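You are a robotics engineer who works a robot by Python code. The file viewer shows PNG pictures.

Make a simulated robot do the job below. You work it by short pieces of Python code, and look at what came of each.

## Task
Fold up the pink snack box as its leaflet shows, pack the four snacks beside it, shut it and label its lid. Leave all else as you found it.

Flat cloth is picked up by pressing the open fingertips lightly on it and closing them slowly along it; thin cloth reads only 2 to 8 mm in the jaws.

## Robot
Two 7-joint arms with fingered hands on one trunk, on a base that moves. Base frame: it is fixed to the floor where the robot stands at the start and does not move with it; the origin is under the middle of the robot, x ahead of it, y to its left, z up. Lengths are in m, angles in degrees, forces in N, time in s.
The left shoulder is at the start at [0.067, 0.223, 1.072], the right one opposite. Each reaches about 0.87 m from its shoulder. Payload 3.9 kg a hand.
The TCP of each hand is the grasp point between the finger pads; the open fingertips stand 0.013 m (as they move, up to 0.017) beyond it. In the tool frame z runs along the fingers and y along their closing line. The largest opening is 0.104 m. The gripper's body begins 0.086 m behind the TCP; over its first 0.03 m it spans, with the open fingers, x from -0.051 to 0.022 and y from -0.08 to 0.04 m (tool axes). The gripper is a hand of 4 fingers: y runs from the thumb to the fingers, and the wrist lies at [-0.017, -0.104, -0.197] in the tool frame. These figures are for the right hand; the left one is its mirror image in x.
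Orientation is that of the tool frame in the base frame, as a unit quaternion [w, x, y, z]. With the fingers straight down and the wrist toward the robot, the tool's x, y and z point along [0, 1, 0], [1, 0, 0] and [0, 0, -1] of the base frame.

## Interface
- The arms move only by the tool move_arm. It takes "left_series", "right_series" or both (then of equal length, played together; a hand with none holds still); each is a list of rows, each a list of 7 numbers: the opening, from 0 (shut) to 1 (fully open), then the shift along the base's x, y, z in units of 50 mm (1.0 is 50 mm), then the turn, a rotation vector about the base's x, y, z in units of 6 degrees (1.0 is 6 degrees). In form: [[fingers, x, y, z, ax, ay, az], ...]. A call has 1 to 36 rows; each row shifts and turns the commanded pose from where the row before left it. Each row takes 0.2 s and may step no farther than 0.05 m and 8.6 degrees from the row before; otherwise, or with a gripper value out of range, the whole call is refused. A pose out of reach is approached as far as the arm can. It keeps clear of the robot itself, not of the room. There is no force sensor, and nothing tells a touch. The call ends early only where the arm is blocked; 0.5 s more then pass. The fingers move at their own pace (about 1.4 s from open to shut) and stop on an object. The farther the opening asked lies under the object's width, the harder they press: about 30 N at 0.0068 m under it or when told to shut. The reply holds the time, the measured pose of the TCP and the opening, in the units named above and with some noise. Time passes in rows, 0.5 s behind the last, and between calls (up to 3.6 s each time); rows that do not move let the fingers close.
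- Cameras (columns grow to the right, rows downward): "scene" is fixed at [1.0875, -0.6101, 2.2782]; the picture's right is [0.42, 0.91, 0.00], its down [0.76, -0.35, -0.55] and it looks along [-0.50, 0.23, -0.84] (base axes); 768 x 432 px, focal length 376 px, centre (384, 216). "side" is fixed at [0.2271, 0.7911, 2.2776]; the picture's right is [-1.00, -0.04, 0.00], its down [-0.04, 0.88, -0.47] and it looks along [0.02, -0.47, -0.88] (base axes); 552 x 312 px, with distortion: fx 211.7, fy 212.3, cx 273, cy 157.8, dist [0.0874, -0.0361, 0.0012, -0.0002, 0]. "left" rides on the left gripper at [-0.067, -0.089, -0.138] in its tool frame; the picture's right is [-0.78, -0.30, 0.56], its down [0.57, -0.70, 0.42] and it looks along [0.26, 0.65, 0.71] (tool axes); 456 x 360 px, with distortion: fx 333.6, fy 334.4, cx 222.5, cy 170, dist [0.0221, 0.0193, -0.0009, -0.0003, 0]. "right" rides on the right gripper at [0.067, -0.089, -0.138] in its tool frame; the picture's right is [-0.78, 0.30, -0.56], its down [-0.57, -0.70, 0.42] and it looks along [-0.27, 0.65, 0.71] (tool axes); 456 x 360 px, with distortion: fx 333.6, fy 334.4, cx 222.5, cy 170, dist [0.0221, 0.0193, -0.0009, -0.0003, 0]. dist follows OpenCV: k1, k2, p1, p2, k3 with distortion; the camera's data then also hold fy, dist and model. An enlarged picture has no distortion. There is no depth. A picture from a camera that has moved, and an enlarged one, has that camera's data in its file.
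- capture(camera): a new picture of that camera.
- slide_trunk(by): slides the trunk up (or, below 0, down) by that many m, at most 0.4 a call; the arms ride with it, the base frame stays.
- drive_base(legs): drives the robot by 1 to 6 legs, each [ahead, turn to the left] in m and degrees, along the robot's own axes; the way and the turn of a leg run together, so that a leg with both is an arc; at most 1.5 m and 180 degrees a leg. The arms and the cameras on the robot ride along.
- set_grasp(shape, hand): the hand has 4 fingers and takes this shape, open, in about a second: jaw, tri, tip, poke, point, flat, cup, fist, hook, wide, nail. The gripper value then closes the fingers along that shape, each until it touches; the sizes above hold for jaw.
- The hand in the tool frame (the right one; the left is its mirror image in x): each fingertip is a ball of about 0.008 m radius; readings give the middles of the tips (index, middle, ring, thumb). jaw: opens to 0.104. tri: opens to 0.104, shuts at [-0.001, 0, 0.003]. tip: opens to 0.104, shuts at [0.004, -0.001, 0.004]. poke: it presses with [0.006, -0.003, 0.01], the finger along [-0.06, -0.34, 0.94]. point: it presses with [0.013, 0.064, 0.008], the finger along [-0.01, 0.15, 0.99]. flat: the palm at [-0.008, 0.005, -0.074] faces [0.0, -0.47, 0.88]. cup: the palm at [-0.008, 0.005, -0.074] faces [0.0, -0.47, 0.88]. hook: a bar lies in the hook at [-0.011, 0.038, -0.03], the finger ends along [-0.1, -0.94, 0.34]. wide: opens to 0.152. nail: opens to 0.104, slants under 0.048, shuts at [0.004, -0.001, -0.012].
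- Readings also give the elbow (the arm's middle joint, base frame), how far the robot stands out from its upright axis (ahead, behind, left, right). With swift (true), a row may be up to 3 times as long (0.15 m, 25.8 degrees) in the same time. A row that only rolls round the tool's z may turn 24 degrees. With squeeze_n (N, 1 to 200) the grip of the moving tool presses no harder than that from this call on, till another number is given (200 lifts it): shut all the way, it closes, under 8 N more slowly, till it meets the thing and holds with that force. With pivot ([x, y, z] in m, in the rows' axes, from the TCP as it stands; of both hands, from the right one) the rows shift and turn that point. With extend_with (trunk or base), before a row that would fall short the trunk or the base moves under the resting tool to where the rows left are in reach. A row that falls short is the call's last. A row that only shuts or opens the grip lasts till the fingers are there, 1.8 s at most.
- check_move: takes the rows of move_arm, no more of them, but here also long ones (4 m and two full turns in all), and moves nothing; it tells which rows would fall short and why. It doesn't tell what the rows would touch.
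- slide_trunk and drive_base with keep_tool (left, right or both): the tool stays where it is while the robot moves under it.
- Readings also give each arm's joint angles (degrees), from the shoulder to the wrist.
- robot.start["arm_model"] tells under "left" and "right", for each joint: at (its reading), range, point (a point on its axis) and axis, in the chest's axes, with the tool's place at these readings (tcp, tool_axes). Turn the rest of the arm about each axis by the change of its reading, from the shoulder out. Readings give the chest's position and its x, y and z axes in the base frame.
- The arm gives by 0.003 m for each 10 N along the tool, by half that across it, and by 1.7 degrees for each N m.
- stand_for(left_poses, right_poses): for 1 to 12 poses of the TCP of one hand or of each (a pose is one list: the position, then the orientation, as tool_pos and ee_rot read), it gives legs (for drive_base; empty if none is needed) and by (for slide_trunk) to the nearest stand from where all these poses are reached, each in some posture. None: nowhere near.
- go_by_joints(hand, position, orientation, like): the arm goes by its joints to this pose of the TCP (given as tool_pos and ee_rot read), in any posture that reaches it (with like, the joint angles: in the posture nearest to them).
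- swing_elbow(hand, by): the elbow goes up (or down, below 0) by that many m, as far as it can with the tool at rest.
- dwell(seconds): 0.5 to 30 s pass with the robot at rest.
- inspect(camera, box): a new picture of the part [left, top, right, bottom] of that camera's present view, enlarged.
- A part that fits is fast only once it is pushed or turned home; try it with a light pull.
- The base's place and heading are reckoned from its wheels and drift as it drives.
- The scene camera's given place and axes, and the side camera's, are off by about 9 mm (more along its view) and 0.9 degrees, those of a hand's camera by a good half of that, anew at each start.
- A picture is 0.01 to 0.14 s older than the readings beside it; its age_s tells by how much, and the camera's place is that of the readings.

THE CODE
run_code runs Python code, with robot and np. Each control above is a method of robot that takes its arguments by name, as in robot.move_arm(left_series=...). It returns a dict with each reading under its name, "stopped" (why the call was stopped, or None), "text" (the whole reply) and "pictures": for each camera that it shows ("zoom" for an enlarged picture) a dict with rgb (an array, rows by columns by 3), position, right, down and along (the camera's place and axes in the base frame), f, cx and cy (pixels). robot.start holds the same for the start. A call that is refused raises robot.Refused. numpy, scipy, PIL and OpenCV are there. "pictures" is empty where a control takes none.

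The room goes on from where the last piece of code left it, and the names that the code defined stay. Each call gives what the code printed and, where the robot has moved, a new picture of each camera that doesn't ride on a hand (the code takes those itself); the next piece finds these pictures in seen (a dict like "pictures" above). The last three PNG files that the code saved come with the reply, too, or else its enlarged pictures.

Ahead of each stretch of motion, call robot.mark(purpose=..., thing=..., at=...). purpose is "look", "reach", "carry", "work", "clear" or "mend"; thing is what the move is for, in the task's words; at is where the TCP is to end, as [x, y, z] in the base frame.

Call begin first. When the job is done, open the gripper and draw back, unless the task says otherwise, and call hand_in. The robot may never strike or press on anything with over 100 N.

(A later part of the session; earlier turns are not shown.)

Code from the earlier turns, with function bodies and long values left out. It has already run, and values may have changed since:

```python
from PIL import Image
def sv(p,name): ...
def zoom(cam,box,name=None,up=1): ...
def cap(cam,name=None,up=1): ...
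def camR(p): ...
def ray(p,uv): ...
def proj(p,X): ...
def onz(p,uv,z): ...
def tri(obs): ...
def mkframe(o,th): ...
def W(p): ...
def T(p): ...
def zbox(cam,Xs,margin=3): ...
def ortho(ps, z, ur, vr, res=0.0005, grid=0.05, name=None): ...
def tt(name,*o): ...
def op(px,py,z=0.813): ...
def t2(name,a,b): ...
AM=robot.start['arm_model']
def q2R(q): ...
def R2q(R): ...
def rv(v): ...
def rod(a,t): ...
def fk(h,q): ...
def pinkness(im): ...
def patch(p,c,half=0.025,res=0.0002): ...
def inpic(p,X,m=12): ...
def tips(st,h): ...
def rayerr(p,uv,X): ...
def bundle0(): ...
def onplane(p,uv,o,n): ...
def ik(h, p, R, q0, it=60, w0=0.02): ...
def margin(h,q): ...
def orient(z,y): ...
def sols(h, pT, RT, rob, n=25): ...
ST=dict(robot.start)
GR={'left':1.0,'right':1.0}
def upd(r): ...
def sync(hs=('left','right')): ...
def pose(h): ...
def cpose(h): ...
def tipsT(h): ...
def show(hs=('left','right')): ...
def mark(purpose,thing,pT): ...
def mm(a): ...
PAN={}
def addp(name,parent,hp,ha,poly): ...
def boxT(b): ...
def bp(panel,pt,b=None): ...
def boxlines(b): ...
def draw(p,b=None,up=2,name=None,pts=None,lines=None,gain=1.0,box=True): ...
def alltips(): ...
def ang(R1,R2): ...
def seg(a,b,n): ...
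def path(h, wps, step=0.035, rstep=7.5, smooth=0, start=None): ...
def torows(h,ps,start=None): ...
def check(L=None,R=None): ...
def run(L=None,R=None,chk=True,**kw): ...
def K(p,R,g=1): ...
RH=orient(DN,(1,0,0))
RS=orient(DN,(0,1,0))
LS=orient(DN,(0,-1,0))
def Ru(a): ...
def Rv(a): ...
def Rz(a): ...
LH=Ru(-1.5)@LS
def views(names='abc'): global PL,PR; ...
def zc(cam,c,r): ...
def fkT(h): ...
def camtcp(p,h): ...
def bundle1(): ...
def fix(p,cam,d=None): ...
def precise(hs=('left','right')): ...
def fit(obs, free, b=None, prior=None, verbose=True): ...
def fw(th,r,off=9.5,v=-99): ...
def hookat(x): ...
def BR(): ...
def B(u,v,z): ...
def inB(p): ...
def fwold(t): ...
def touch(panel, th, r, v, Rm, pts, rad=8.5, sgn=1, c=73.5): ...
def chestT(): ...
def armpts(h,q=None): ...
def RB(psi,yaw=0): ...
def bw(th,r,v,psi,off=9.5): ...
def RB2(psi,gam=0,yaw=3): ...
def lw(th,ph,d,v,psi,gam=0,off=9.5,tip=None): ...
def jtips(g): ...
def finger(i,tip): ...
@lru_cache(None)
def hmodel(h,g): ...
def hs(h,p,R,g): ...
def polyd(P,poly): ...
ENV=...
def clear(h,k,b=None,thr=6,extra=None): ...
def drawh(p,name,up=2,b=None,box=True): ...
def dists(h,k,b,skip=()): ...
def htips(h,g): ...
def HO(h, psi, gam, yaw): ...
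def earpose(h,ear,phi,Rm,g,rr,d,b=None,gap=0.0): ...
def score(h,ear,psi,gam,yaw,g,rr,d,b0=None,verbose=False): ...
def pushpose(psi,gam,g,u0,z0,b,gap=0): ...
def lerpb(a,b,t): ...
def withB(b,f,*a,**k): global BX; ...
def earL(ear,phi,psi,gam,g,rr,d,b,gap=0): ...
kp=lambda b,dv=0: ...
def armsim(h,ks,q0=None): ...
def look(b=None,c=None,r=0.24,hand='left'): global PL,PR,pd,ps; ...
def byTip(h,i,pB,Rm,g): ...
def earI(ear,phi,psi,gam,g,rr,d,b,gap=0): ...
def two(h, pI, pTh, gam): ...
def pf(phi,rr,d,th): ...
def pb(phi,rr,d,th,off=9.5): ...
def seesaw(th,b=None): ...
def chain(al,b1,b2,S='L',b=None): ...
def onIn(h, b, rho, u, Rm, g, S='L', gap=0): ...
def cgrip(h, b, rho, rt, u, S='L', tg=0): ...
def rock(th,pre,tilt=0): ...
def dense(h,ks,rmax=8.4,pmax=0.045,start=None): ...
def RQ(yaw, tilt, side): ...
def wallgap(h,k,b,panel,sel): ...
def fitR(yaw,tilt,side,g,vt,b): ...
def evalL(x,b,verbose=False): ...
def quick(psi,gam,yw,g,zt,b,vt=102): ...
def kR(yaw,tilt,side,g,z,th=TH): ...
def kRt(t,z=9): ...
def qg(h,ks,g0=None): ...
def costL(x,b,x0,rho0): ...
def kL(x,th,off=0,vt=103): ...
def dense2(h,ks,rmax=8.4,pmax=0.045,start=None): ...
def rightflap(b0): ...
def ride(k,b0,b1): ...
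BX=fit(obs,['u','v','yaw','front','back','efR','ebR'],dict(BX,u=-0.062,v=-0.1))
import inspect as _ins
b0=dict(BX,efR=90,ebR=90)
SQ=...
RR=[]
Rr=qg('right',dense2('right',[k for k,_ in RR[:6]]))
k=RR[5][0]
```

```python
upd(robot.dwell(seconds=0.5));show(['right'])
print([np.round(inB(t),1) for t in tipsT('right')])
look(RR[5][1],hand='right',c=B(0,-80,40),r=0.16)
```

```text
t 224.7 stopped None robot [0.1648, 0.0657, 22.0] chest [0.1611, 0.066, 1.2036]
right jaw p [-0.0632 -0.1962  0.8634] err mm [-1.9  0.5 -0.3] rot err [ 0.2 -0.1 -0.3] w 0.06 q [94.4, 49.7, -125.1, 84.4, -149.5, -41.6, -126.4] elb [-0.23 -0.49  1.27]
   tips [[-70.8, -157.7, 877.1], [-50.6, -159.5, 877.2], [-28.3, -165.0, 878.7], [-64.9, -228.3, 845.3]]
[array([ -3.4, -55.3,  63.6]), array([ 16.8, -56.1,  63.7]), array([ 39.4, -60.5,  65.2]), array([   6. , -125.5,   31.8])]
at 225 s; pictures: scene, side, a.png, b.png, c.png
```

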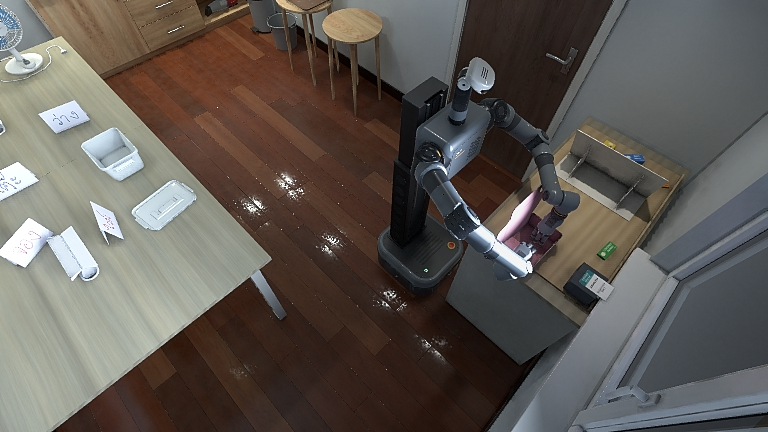

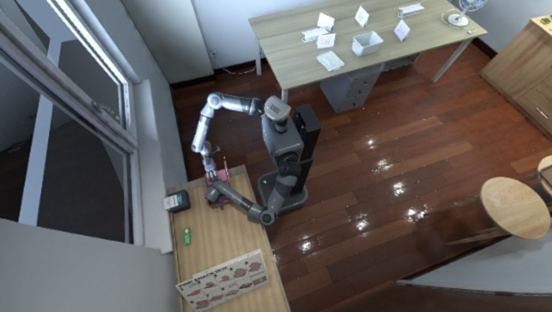

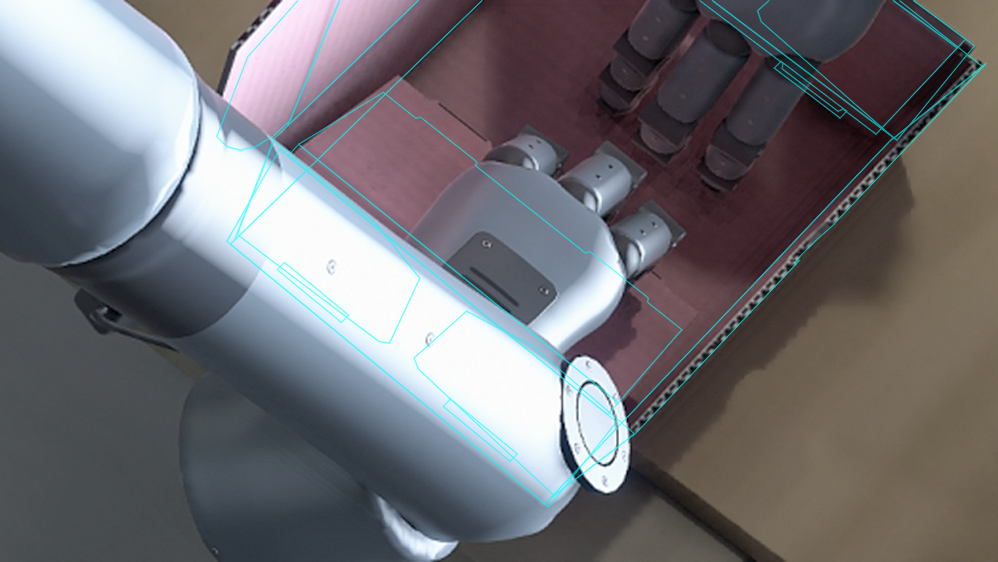

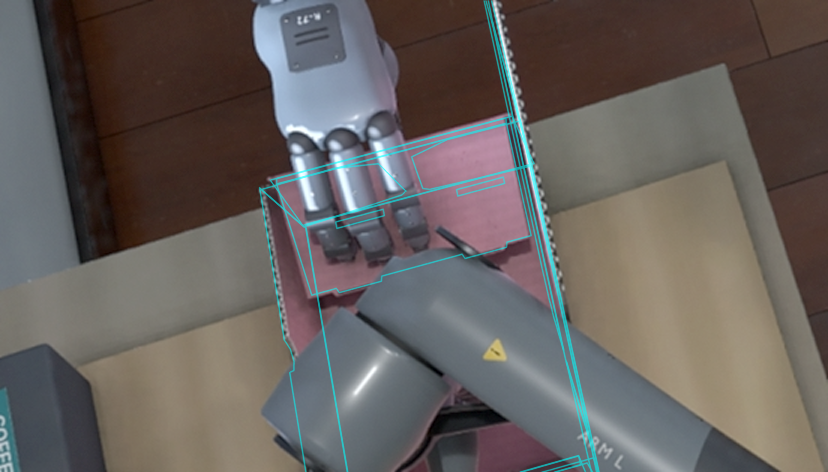

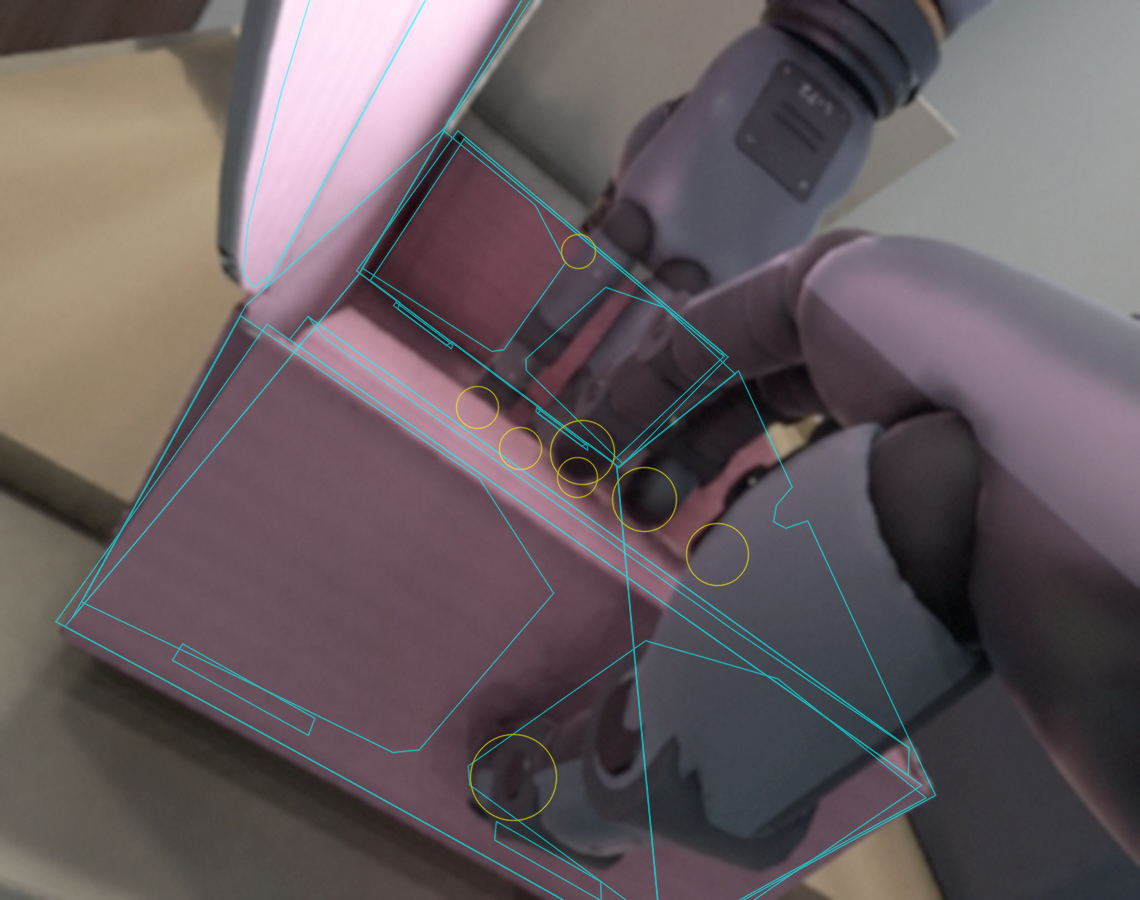

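```python
cur=(*cpose('right'),GR['right']);Rr=[]
for k,_ in RR[6:]:
    Rr+=[(s[0],s[1],k[2]) for s in seg(cur,k,4)];cur=k
mark('work','right inner wall of the pink snack box',RR[-1][0][0])
run(None,Rr);show()
print([np.round(inB(t),1) for t in tipsT('right')])
look(RR[-1][1],hand='right',c=B(0,-80,40),r=0.16)
```

```text
t 229.2 stopped None robot [0.1648, 0.0657, 22.0] chest [0.1608, 0.0663, 1.2036]
left jaw p [-0.0593 -0.0047  0.8507] err mm [ 1.7 -0.2 11.1] rot err [-1.9 -1.3 -0.1] w 0.1013 q [37.2, 42.0, -43.6, 104.2, 64.2, -87.4, -39.3] elb [-0.32  0.23  1.04]
   tips [[-72.7, -57.9, 826.4], [-49.9, -58.7, 823.0], [-25.9, -61.6, 828.1], [-57.9, 50.2, 873.3]]
right jaw p [-0.064  -0.2132  0.847 ] err mm [-1.8  1.4  1.9] rot err [ 0.1 -0.1 -0.2] w 0.0242 q [113.2, 32.7, -141.4, 88.8, -154.8, -28.5, -106.3] elb [-0.22 -0.39  1.33]
   tips [[-72.3, -192.2, 843.9], [-52.0, -193.1, 844.2], [-30.4, -191.2, 847.4], [-64.9, -227.4, 845.9]]
[array([ -3.2, -89.8,  30.4]), array([ 17.1, -89.7,  30.7]), array([ 38.6, -86.7,  33.9]), array([   6. , -124.6,   32.4])]
at 229 s; pictures: scene, side, a.png, b.png, c.png
```

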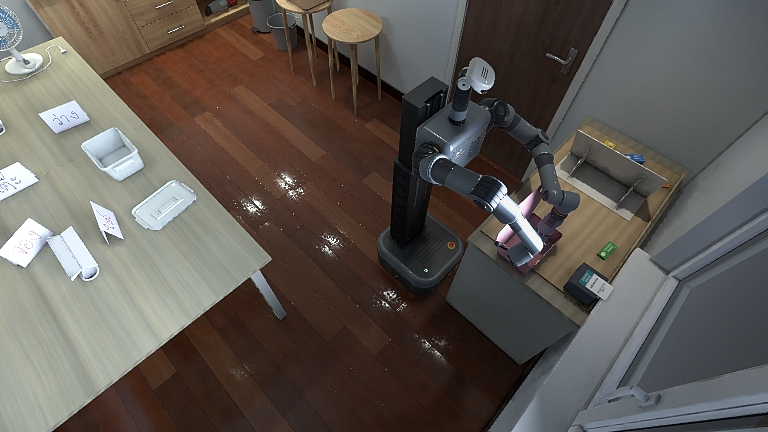

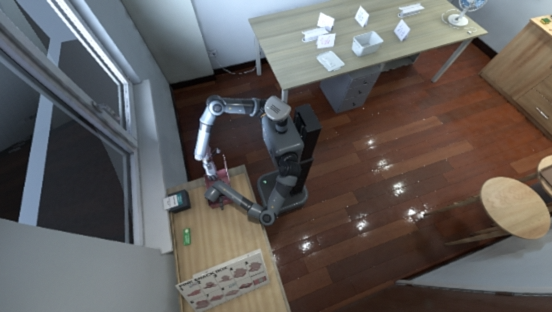

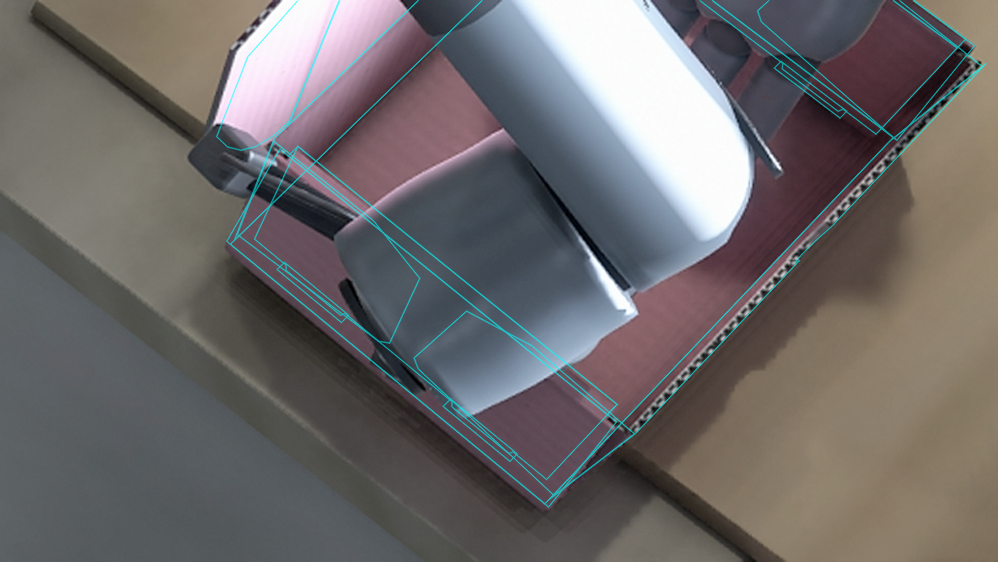

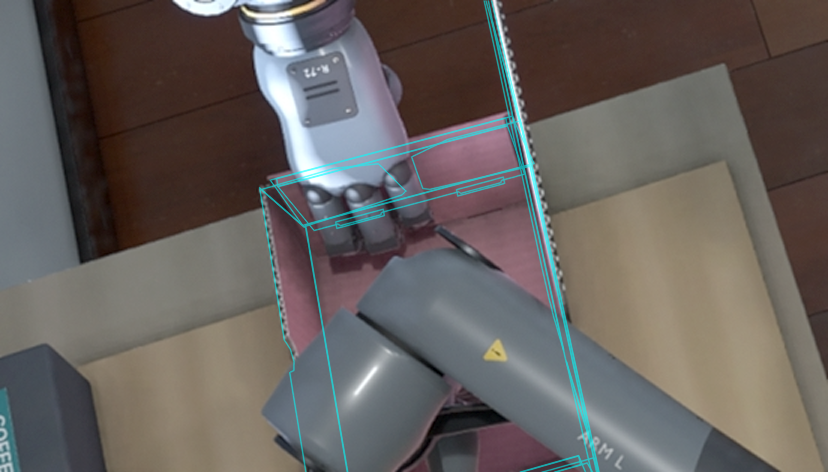

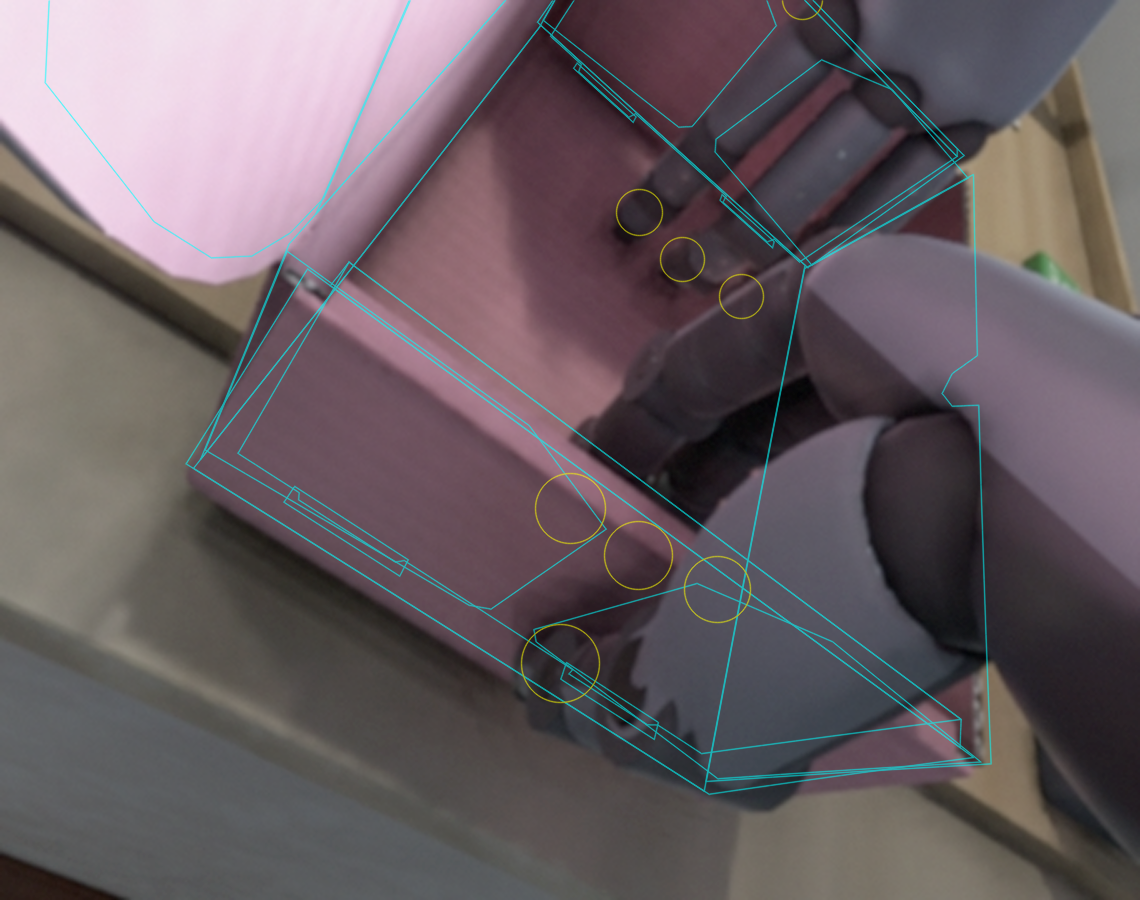

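```python
p,Rm=cpose('right')
run(None,[K(p,Rm,0)]*6);show()
print([np.round(inB(t),1) for t in tipsT('right')])
bR=chain(90,90,90,'R',b0)
look(bR,hand='right',c=B(0,-80,40),r=0.16)
```

```text
t 230.9 stopped None robot [0.1648, 0.0657, 22.0] chest [0.1599, 0.0648, 1.2048]
left jaw p [-0.0576 -0.0065  0.85  ] err mm [ 3.4 -2.  10.4] rot err [-1.6 -1.2 -0.2] w 0.1008 q [37.2, 42.0, -43.6, 104.2, 64.1, -87.4, -39.2] elb [-0.32  0.23  1.05]
   tips [[-71.2, -59.5, 825.5], [-48.3, -60.4, 822.1], [-24.3, -63.3, 827.1], [-56.1, 48.3, 872.9]]
right jaw p [-0.0646 -0.2168  0.8453] err mm [-2.4 -2.2  0.2] rot err [ 0.  -0.3 -0.3] w 0.0135 q [113.2, 32.7, -141.7, 88.9, -154.9, -28.3, -106.4] elb [-0.22 -0.39  1.34]
   tips [[-72.4, -204.7, 842.7], [-52.3, -205.4, 843.0], [-33.3, -204.6, 846.1], [-64.3, -226.1, 844.5]]
[array([  -2.7, -102.3,   29.2]), array([  17.4, -102. ,   29.5]), array([  36.4, -100.3,   32.6]), array([   6.5, -123.3,   31. ])]
at 231 s; pictures: scene, side, a.png, b.png, c.png
```

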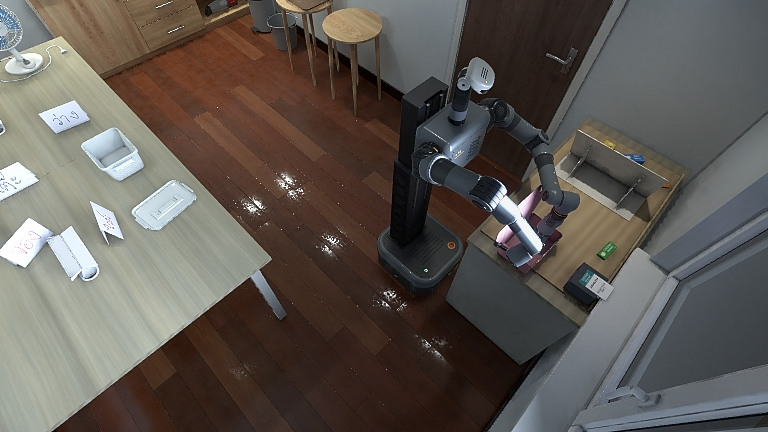

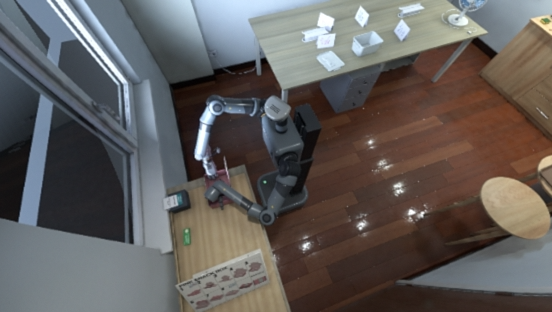

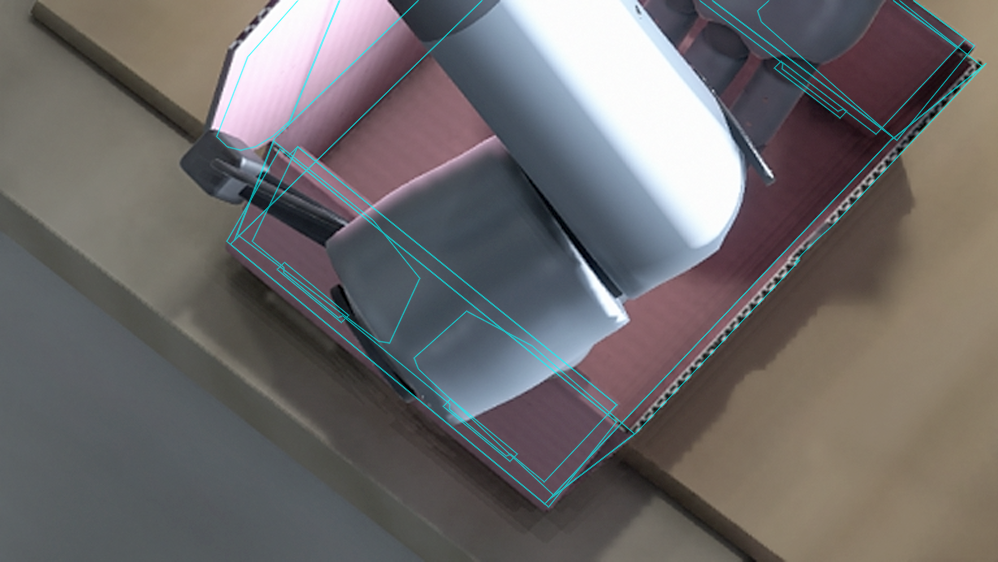

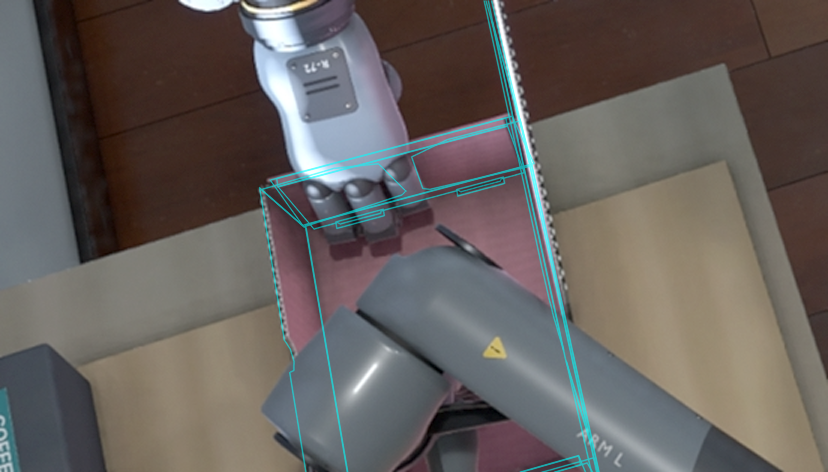

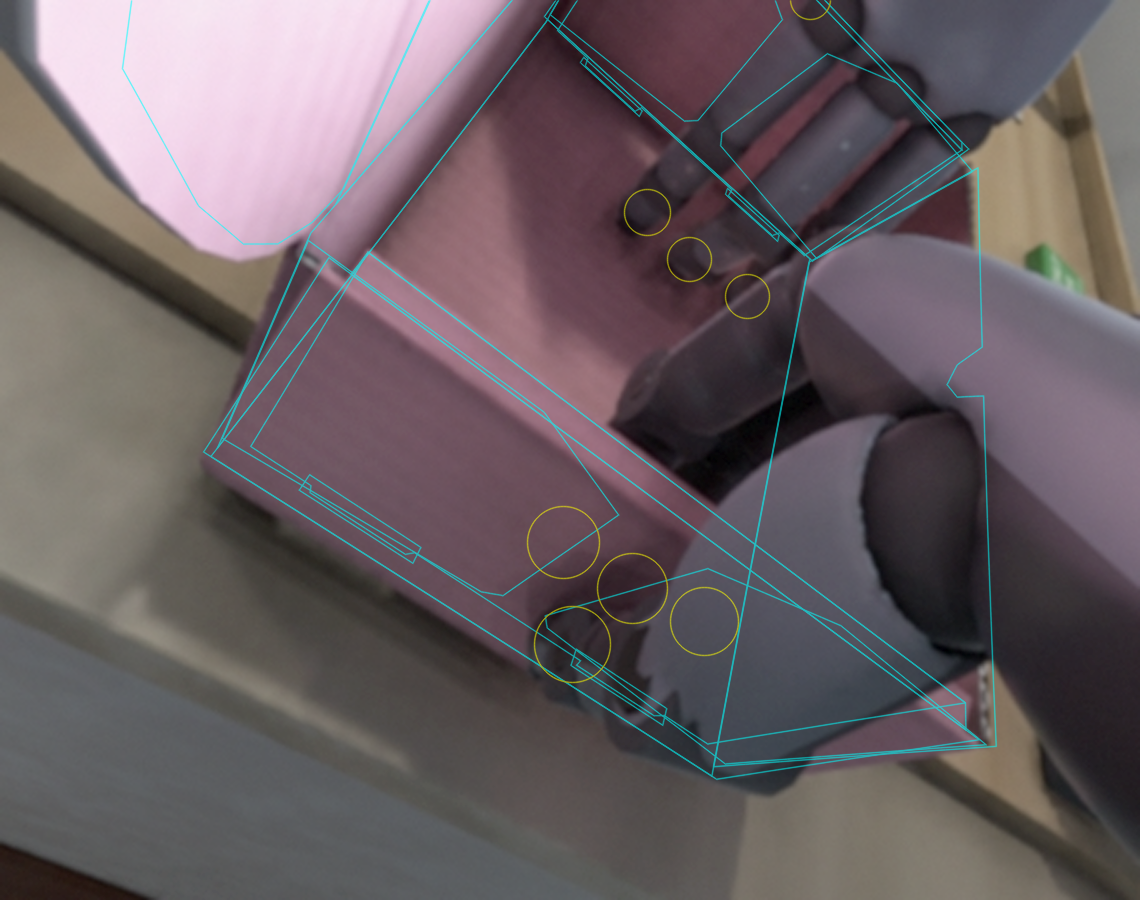

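```python
z1=fix(zoom('right',[60,160,240,300]),'right');Image.fromarray(np.clip(255*(z1['rgb']/255.)**(1/1.6),0,255).astype(np.uint8)).resize((1000,int(1000*z1['rgb'].shape[0]/z1['rgb'].shape[1])),Image.LANCZOS).save('a.png')
z2=zc('scene',(0.23,-0.10,0.87),0.11);Image.fromarray(z2['rgb']).resize((1152,648),Image.LANCZOS).save('b.png')
z3=zc('side',(0.23,-0.10,0.87),0.11);Image.fromarray(z3['rgb']).resize((1104,624),Image.LANCZOS).save('c.png')
print(T(z2['position']),T(z3['position']))
```

```text
[ 0.0221 -1.1321  2.2886] [-0.2488  0.4986  2.2817]
at 231 s; pictures: a.png, b.png, c.png
```

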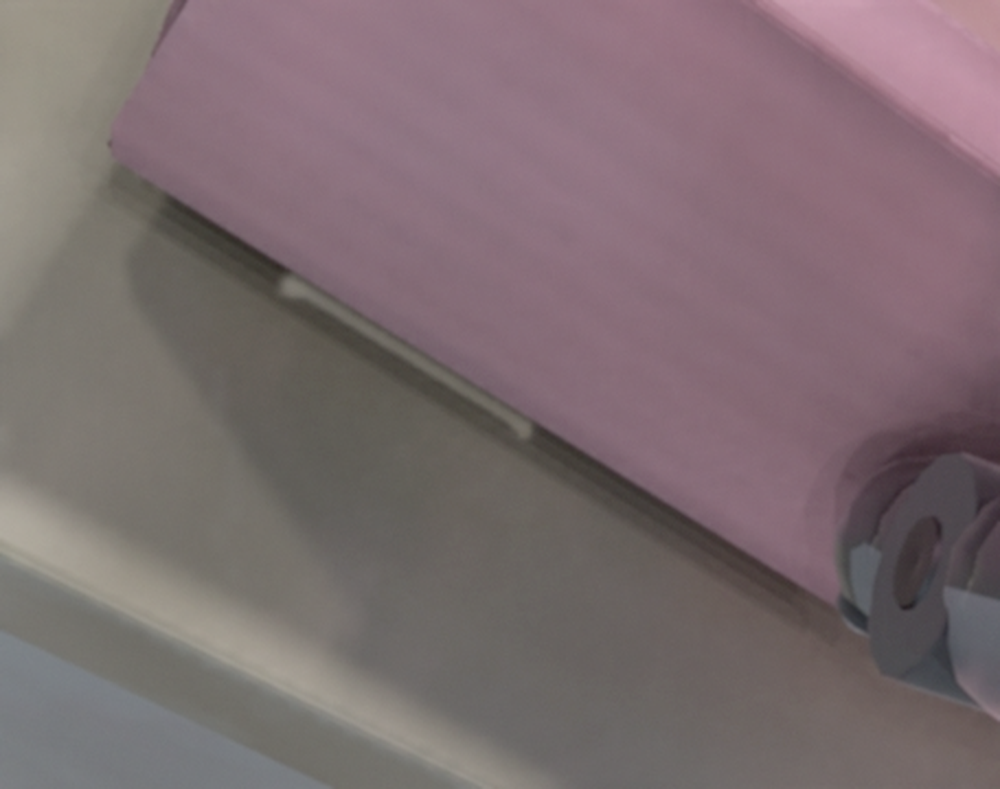

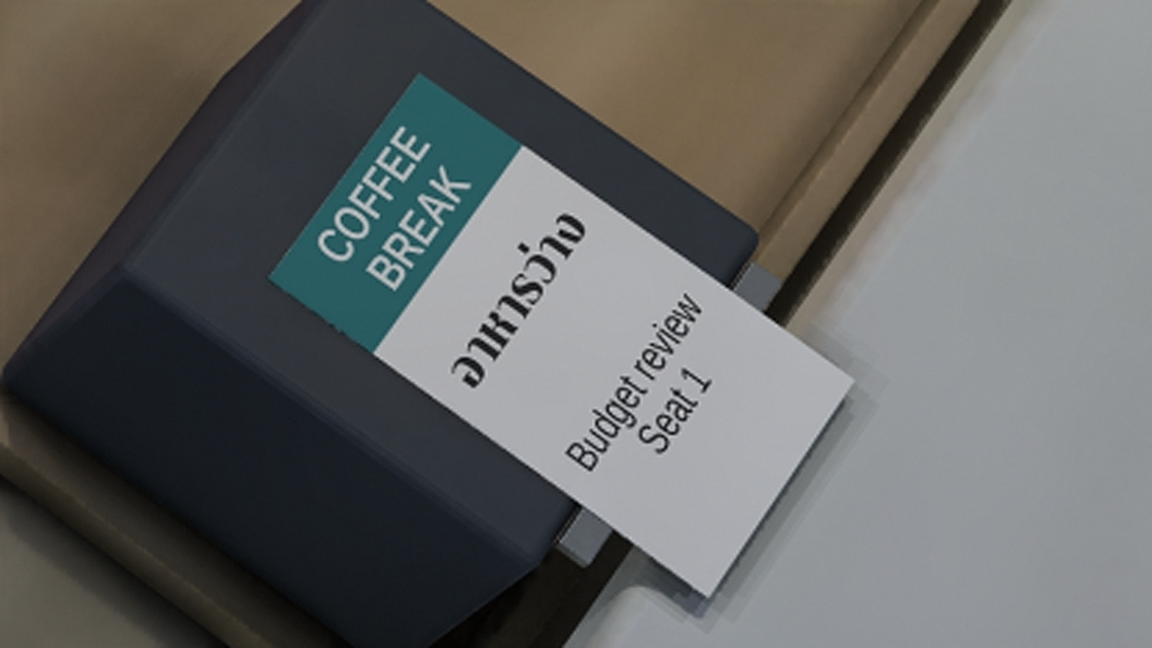

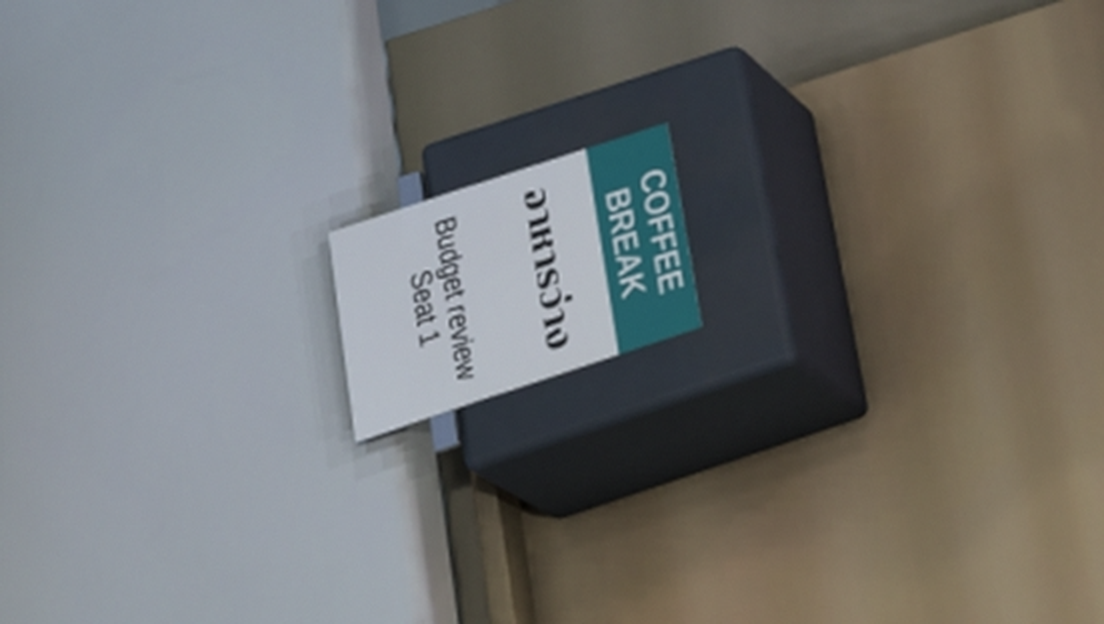

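```python
z1=zc('scene',(0.08,0.66,0.84),0.16);Image.fromarray(np.clip(255*(z1['rgb']/255.)**(1/1.3),0,255).astype(np.uint8)).resize((1152,648),Image.LANCZOS).save('a.png')
z2=fix(zoom('side',[165,235,290,311]),'side');Image.fromarray(z2['rgb']).resize((1400,int(1400*z2['rgb'].shape[0]/z2['rgb'].shape[1])),Image.LANCZOS).save('b.png')
z3=zc('side',(0.2,0.127,0.82),0.09);Image.fromarray(z3['rgb']).resize((1104,624),Image.LANCZOS).save('c.png')
print(z2['rgb'].shape)
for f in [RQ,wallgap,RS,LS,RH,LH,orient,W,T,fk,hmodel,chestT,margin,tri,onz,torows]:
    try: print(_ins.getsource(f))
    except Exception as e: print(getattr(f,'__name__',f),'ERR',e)
print(AM['left']['range'],AM['right']['range'])
```

```text
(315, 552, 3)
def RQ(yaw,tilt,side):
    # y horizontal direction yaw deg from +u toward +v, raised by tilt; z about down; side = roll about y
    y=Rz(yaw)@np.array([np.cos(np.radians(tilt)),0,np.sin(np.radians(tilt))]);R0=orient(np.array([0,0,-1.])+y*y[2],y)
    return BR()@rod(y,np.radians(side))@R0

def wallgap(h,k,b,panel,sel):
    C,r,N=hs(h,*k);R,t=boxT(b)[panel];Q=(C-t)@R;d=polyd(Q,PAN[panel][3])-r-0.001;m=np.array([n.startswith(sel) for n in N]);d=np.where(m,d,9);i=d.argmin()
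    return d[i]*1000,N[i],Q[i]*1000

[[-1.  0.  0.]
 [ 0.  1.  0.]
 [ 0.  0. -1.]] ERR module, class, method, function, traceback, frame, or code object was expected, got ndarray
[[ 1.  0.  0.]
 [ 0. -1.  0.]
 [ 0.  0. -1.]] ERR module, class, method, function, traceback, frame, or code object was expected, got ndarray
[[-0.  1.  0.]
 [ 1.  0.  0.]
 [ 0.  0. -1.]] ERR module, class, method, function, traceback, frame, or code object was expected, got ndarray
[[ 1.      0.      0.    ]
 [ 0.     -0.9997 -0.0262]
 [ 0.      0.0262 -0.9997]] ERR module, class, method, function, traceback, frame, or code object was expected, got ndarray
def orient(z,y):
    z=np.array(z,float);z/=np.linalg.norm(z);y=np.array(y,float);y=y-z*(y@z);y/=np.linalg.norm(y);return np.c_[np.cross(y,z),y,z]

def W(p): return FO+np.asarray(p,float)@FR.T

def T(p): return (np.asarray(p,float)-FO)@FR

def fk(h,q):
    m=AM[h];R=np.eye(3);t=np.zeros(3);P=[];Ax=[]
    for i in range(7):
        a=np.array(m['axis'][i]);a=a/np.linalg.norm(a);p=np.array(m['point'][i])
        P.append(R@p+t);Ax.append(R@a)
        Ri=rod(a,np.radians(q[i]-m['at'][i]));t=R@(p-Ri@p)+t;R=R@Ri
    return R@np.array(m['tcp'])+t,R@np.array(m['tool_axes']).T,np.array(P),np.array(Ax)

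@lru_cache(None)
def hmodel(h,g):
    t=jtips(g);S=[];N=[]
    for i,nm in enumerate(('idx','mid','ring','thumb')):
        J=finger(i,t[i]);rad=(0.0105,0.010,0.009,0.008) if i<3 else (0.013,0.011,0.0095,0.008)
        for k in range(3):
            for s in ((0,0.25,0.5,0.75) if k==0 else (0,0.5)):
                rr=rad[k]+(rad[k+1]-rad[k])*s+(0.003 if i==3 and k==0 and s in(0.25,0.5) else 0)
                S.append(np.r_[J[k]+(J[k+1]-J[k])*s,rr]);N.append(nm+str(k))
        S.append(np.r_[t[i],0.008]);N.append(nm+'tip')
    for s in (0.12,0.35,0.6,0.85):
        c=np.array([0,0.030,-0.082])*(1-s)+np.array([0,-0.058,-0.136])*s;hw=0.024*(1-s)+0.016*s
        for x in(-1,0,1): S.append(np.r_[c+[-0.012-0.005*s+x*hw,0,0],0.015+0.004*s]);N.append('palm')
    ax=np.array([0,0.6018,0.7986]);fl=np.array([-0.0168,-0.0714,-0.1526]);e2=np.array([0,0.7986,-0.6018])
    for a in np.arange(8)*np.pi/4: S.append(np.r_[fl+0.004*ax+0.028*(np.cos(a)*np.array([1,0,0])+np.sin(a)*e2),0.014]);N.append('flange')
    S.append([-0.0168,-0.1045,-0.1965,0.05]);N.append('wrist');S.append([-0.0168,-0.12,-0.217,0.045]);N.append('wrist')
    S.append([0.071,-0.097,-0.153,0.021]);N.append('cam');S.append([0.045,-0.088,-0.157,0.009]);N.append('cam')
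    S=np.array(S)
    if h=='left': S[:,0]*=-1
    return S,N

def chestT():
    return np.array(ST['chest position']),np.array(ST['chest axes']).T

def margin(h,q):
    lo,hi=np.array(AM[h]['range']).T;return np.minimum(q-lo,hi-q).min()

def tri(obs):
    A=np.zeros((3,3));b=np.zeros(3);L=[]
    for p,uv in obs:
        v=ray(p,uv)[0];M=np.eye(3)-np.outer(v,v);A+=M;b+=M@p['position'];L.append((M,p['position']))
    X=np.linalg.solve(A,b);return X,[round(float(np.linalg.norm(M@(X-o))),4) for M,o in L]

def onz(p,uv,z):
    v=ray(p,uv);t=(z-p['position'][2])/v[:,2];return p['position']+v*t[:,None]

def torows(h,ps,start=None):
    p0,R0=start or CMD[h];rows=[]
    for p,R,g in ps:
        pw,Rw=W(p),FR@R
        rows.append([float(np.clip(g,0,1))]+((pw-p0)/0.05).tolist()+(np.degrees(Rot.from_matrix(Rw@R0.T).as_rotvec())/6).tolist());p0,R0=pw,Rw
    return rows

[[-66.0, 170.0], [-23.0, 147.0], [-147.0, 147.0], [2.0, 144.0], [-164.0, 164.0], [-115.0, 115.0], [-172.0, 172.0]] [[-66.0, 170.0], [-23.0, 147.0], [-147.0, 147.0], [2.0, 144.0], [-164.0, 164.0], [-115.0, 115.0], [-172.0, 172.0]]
at 231 s; pictures: a.png, b.png, c.png
```

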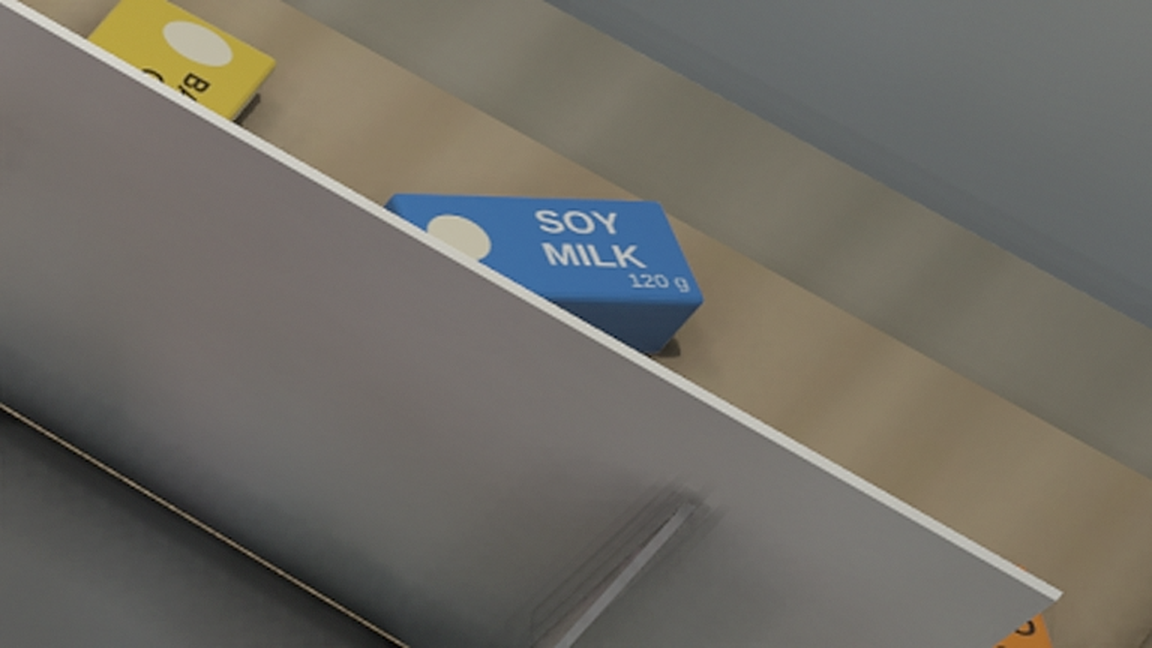

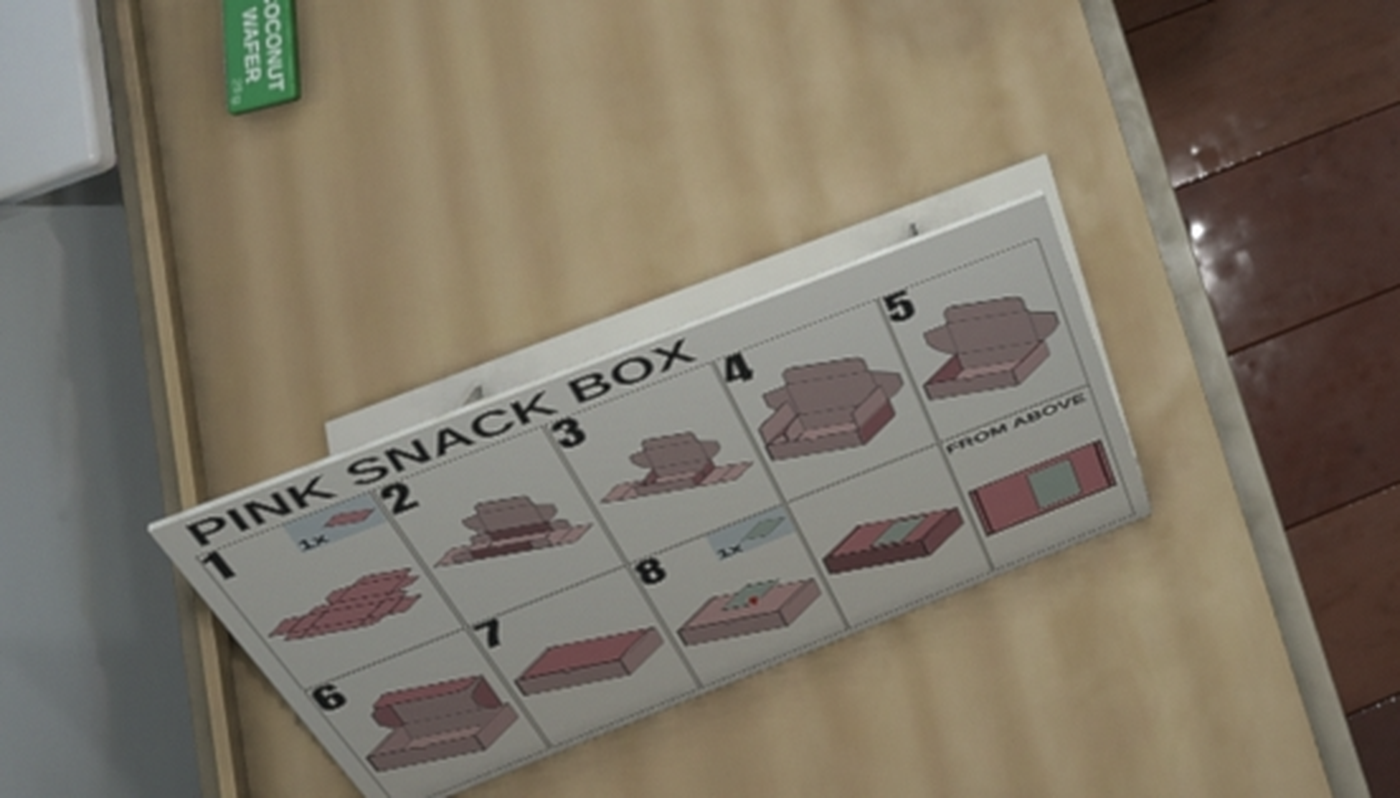

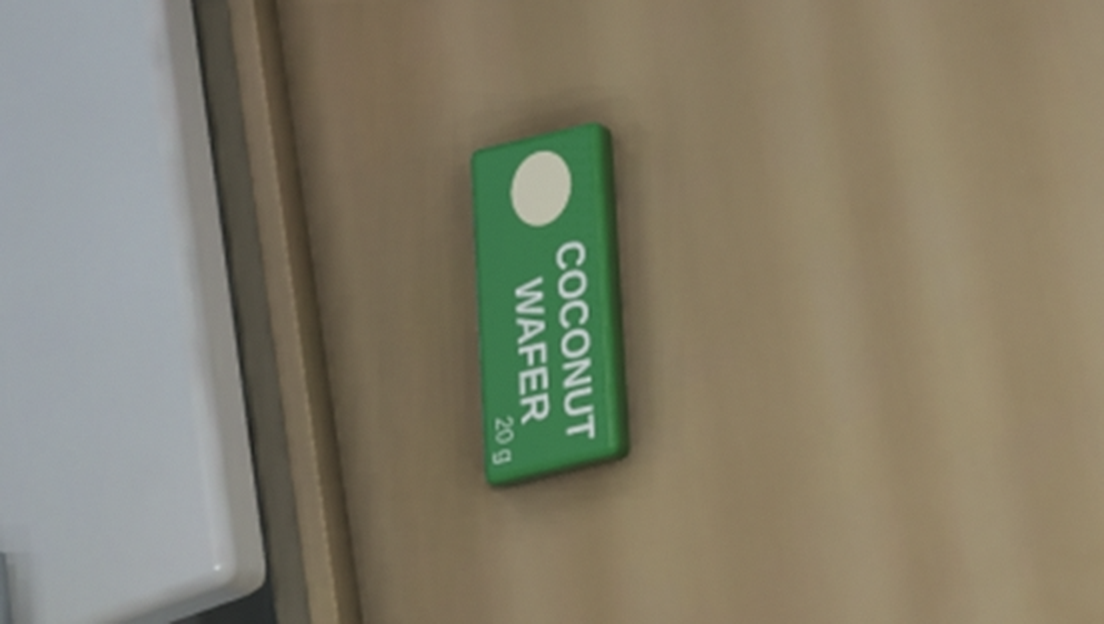

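```python
def boxd(C,lo,hi):
    q=np.maximum(np.array(lo)-C,C-np.array(hi));return np.linalg.norm(np.maximum(q,0),axis=1)+np.minimum(q.max(1),0)
def armS(P):
    S=[];N=[]
    for t in np.linspace(0.2,1,7): S.append(np.r_[P[1]+(P[3]-P[1])*t,0.045 if t<1 else 0.056]);N.append('upper' if t<1 else 'elbow')
    for t in np.linspace(0.1,1,11): S.append(np.r_[P[3]+(P[5]-P[3])*t,0.047 if t<0.45 or t>0.9 else 0.04]);N.append('fore')
    return np.array(S),N
def armclear(P,b,env=None):
    S,N=armS(P);C,r=S[:,:3],S[:,3];best=(9,'')
    Tr=boxT(b)
    for n in('lid','tuck','dustL','dustR'):
        R,t=Tr[n];d=polyd((C-t)@R,PAN[n][3])-r;i=d.argmin();best=min(best,(d[i],n+'/'+N[i]))
    for n,(lo,hi) in (env or ENV).items():
        d=boxd(C,lo,hi)-r;i=d.argmin();best=min(best,(d[i],n+'/'+N[i]))
    return best
def robP(h,q,rob):
    Rb=rod([0,0,1],np.radians(rob[2]));o=np.array([rob[0],rob[1],rob[3]]);return o+fk(h,q)[2]@Rb.T
def best(h,k,rob,b,n=14,verbose=False):
    out=[]
    for m,q,el in sols(h,k[0],k[1],rob,n):
        c=armclear(robP(h,q,rob),b);out.append((round(c[0]*1000),round(m),c[1],np.round(q).tolist(),np.round(el,2).tolist()))
    out=[o for o in out if o[1]>=1];out.sort(key=lambda o:-min(o[0],60)-min(o[1],15))
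    return out
# snack corners
z1o=z1
for nm,pts,z in(('soy',[(398,193),(661,202),(703,301)],0.85),('ban',[(277,62),(236,118),(165,-2)],0.84),('or',[(1040,612),(1052,645),(1020,568)],0.85)):
    print(nm,np.round(T(onz(z1,np.array(pts)/1.5,z)),3).tolist())
print(np.round(T(onz(z3,np.array([(472,153),(603,123),(628,456),(488,488)])/2,0.825)),4).tolist())
print(np.round(fk('left',ST['left_joint angles'])[2],3),ST['chest axes'],T(ST['chest position']))
bF=chain(90,90,90,'R',dict(BX,efR=90,ebR=90,lid=-1.5))
def sq(b,u,v,yaw): return dict(b,u=u,v=v,yaw=yaw)
for (u0,v0,yw) in [(-0.06,0.06,0),(-0.1,0.08,0),(-0.08,0.06,20)]:
    b=sq(bF,u0,v0,yw)
    for rob in [(-0.545,0.2,0,1.25),(-0.545,0.2,0,1.35),(-0.545,0.12,0,1.3)]:
        res=[]
        for vv in(-60,0,60):
            k=withB(b,lambda:K(B(8,vv,25),HO('left',0,90,0),0.6));o=best('left',k,rob,b,10);res.append(o[0][:3] if o else None)
        print((u0,v0,yw),rob,res)
```

```text
soy [[0.0, 0.693, 0.85], [0.068, 0.755, 0.85], [0.098, 0.721, 0.85]]
ban [[-0.059, 0.735, 0.84], [-0.057, 0.699, 0.84], [-0.103, 0.736, 0.84]]
or [[0.236, 0.667, 0.85], [0.245, 0.656, 0.85], [0.224, 0.681, 0.85]]
[[0.2139, 0.079, 0.825], [0.1744, 0.0835, 0.825], [0.1835, 0.1824, 0.825], [0.2243, 0.1773, 0.825]]
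[[ 0.07   0.153  0.   ]
 [ 0.082  0.222  0.004]
 [ 0.13   0.275 -0.045]
 [ 0.263  0.38  -0.159]
 [ 0.35   0.307 -0.159]
 [ 0.537  0.159 -0.132]
 [ 0.537  0.146 -0.185]] [[0.9266, 0.3761, 0.0028], [-0.3761, 0.9266, 0.0001], [-0.0025, -0.0012, 1.0]] [-0.5843 -0.1483  1.2048]
(-0.06, 0.06, 0) (-0.545, 0.2, 0, 1.25) [(-8, 19, 'dustL/fore'), (66, 18, 'lid/fore'), (44, 23, 'leaf/fore')]
(-0.06, 0.06, 0) (-0.545, 0.2, 0, 1.35) [(11, 17, 'tuck/fore'), (64, 11, 'tuck/fore'), (63, 18, 'leaf/fore')]
(-0.06, 0.06, 0) (-0.545, 0.12, 0, 1.3) [(46, 33, 'tuck/fore'), (65, 41, 'lid/fore'), (69, 17, 'leaf/fore')]
(-0.1, 0.08, 0) (-0.545, 0.2, 0, 1.25) [(62, 19, 'tuck/fore'), (70, 18, 'lid/fore'), (74, 1, 'dustL/fore')]
(-0.1, 0.08, 0) (-0.545, 0.2, 0, 1.35) [(58, 12, 'tuck/fore'), (68, 22, 'lid/fore'), (66, 23, 'leaf/fore')]
(-0.1, 0.08, 0) (-0.545, 0.12, 0, 1.3) [(55, 47, 'tuck/fore'), (52, 36, 'leaf/fore'), (16, 35, 'dustL/fore')]
(-0.08, 0.06, 20) (-0.545, 0.2, 0, 1.25) [(73, 18, 'lid/fore'), (72, 10, 'tuck/fore'), (30, 30, 'leaf/fore')]
(-0.08, 0.06, 20) (-0.545, 0.2, 0, 1.35) [(71, 30, 'tuck/fore'), (73, 22, 'dustL/fore'), (56, 21, 'dustL/fore')]
(-0.08, 0.06, 20) (-0.545, 0.12, 0, 1.3) [(73, 34, 'lid/fore'), (71, 29, 'leaf/fore'), (52, 23, 'leaf/fore')]
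at 231 s; pictures: none, as the robot has not moved
```

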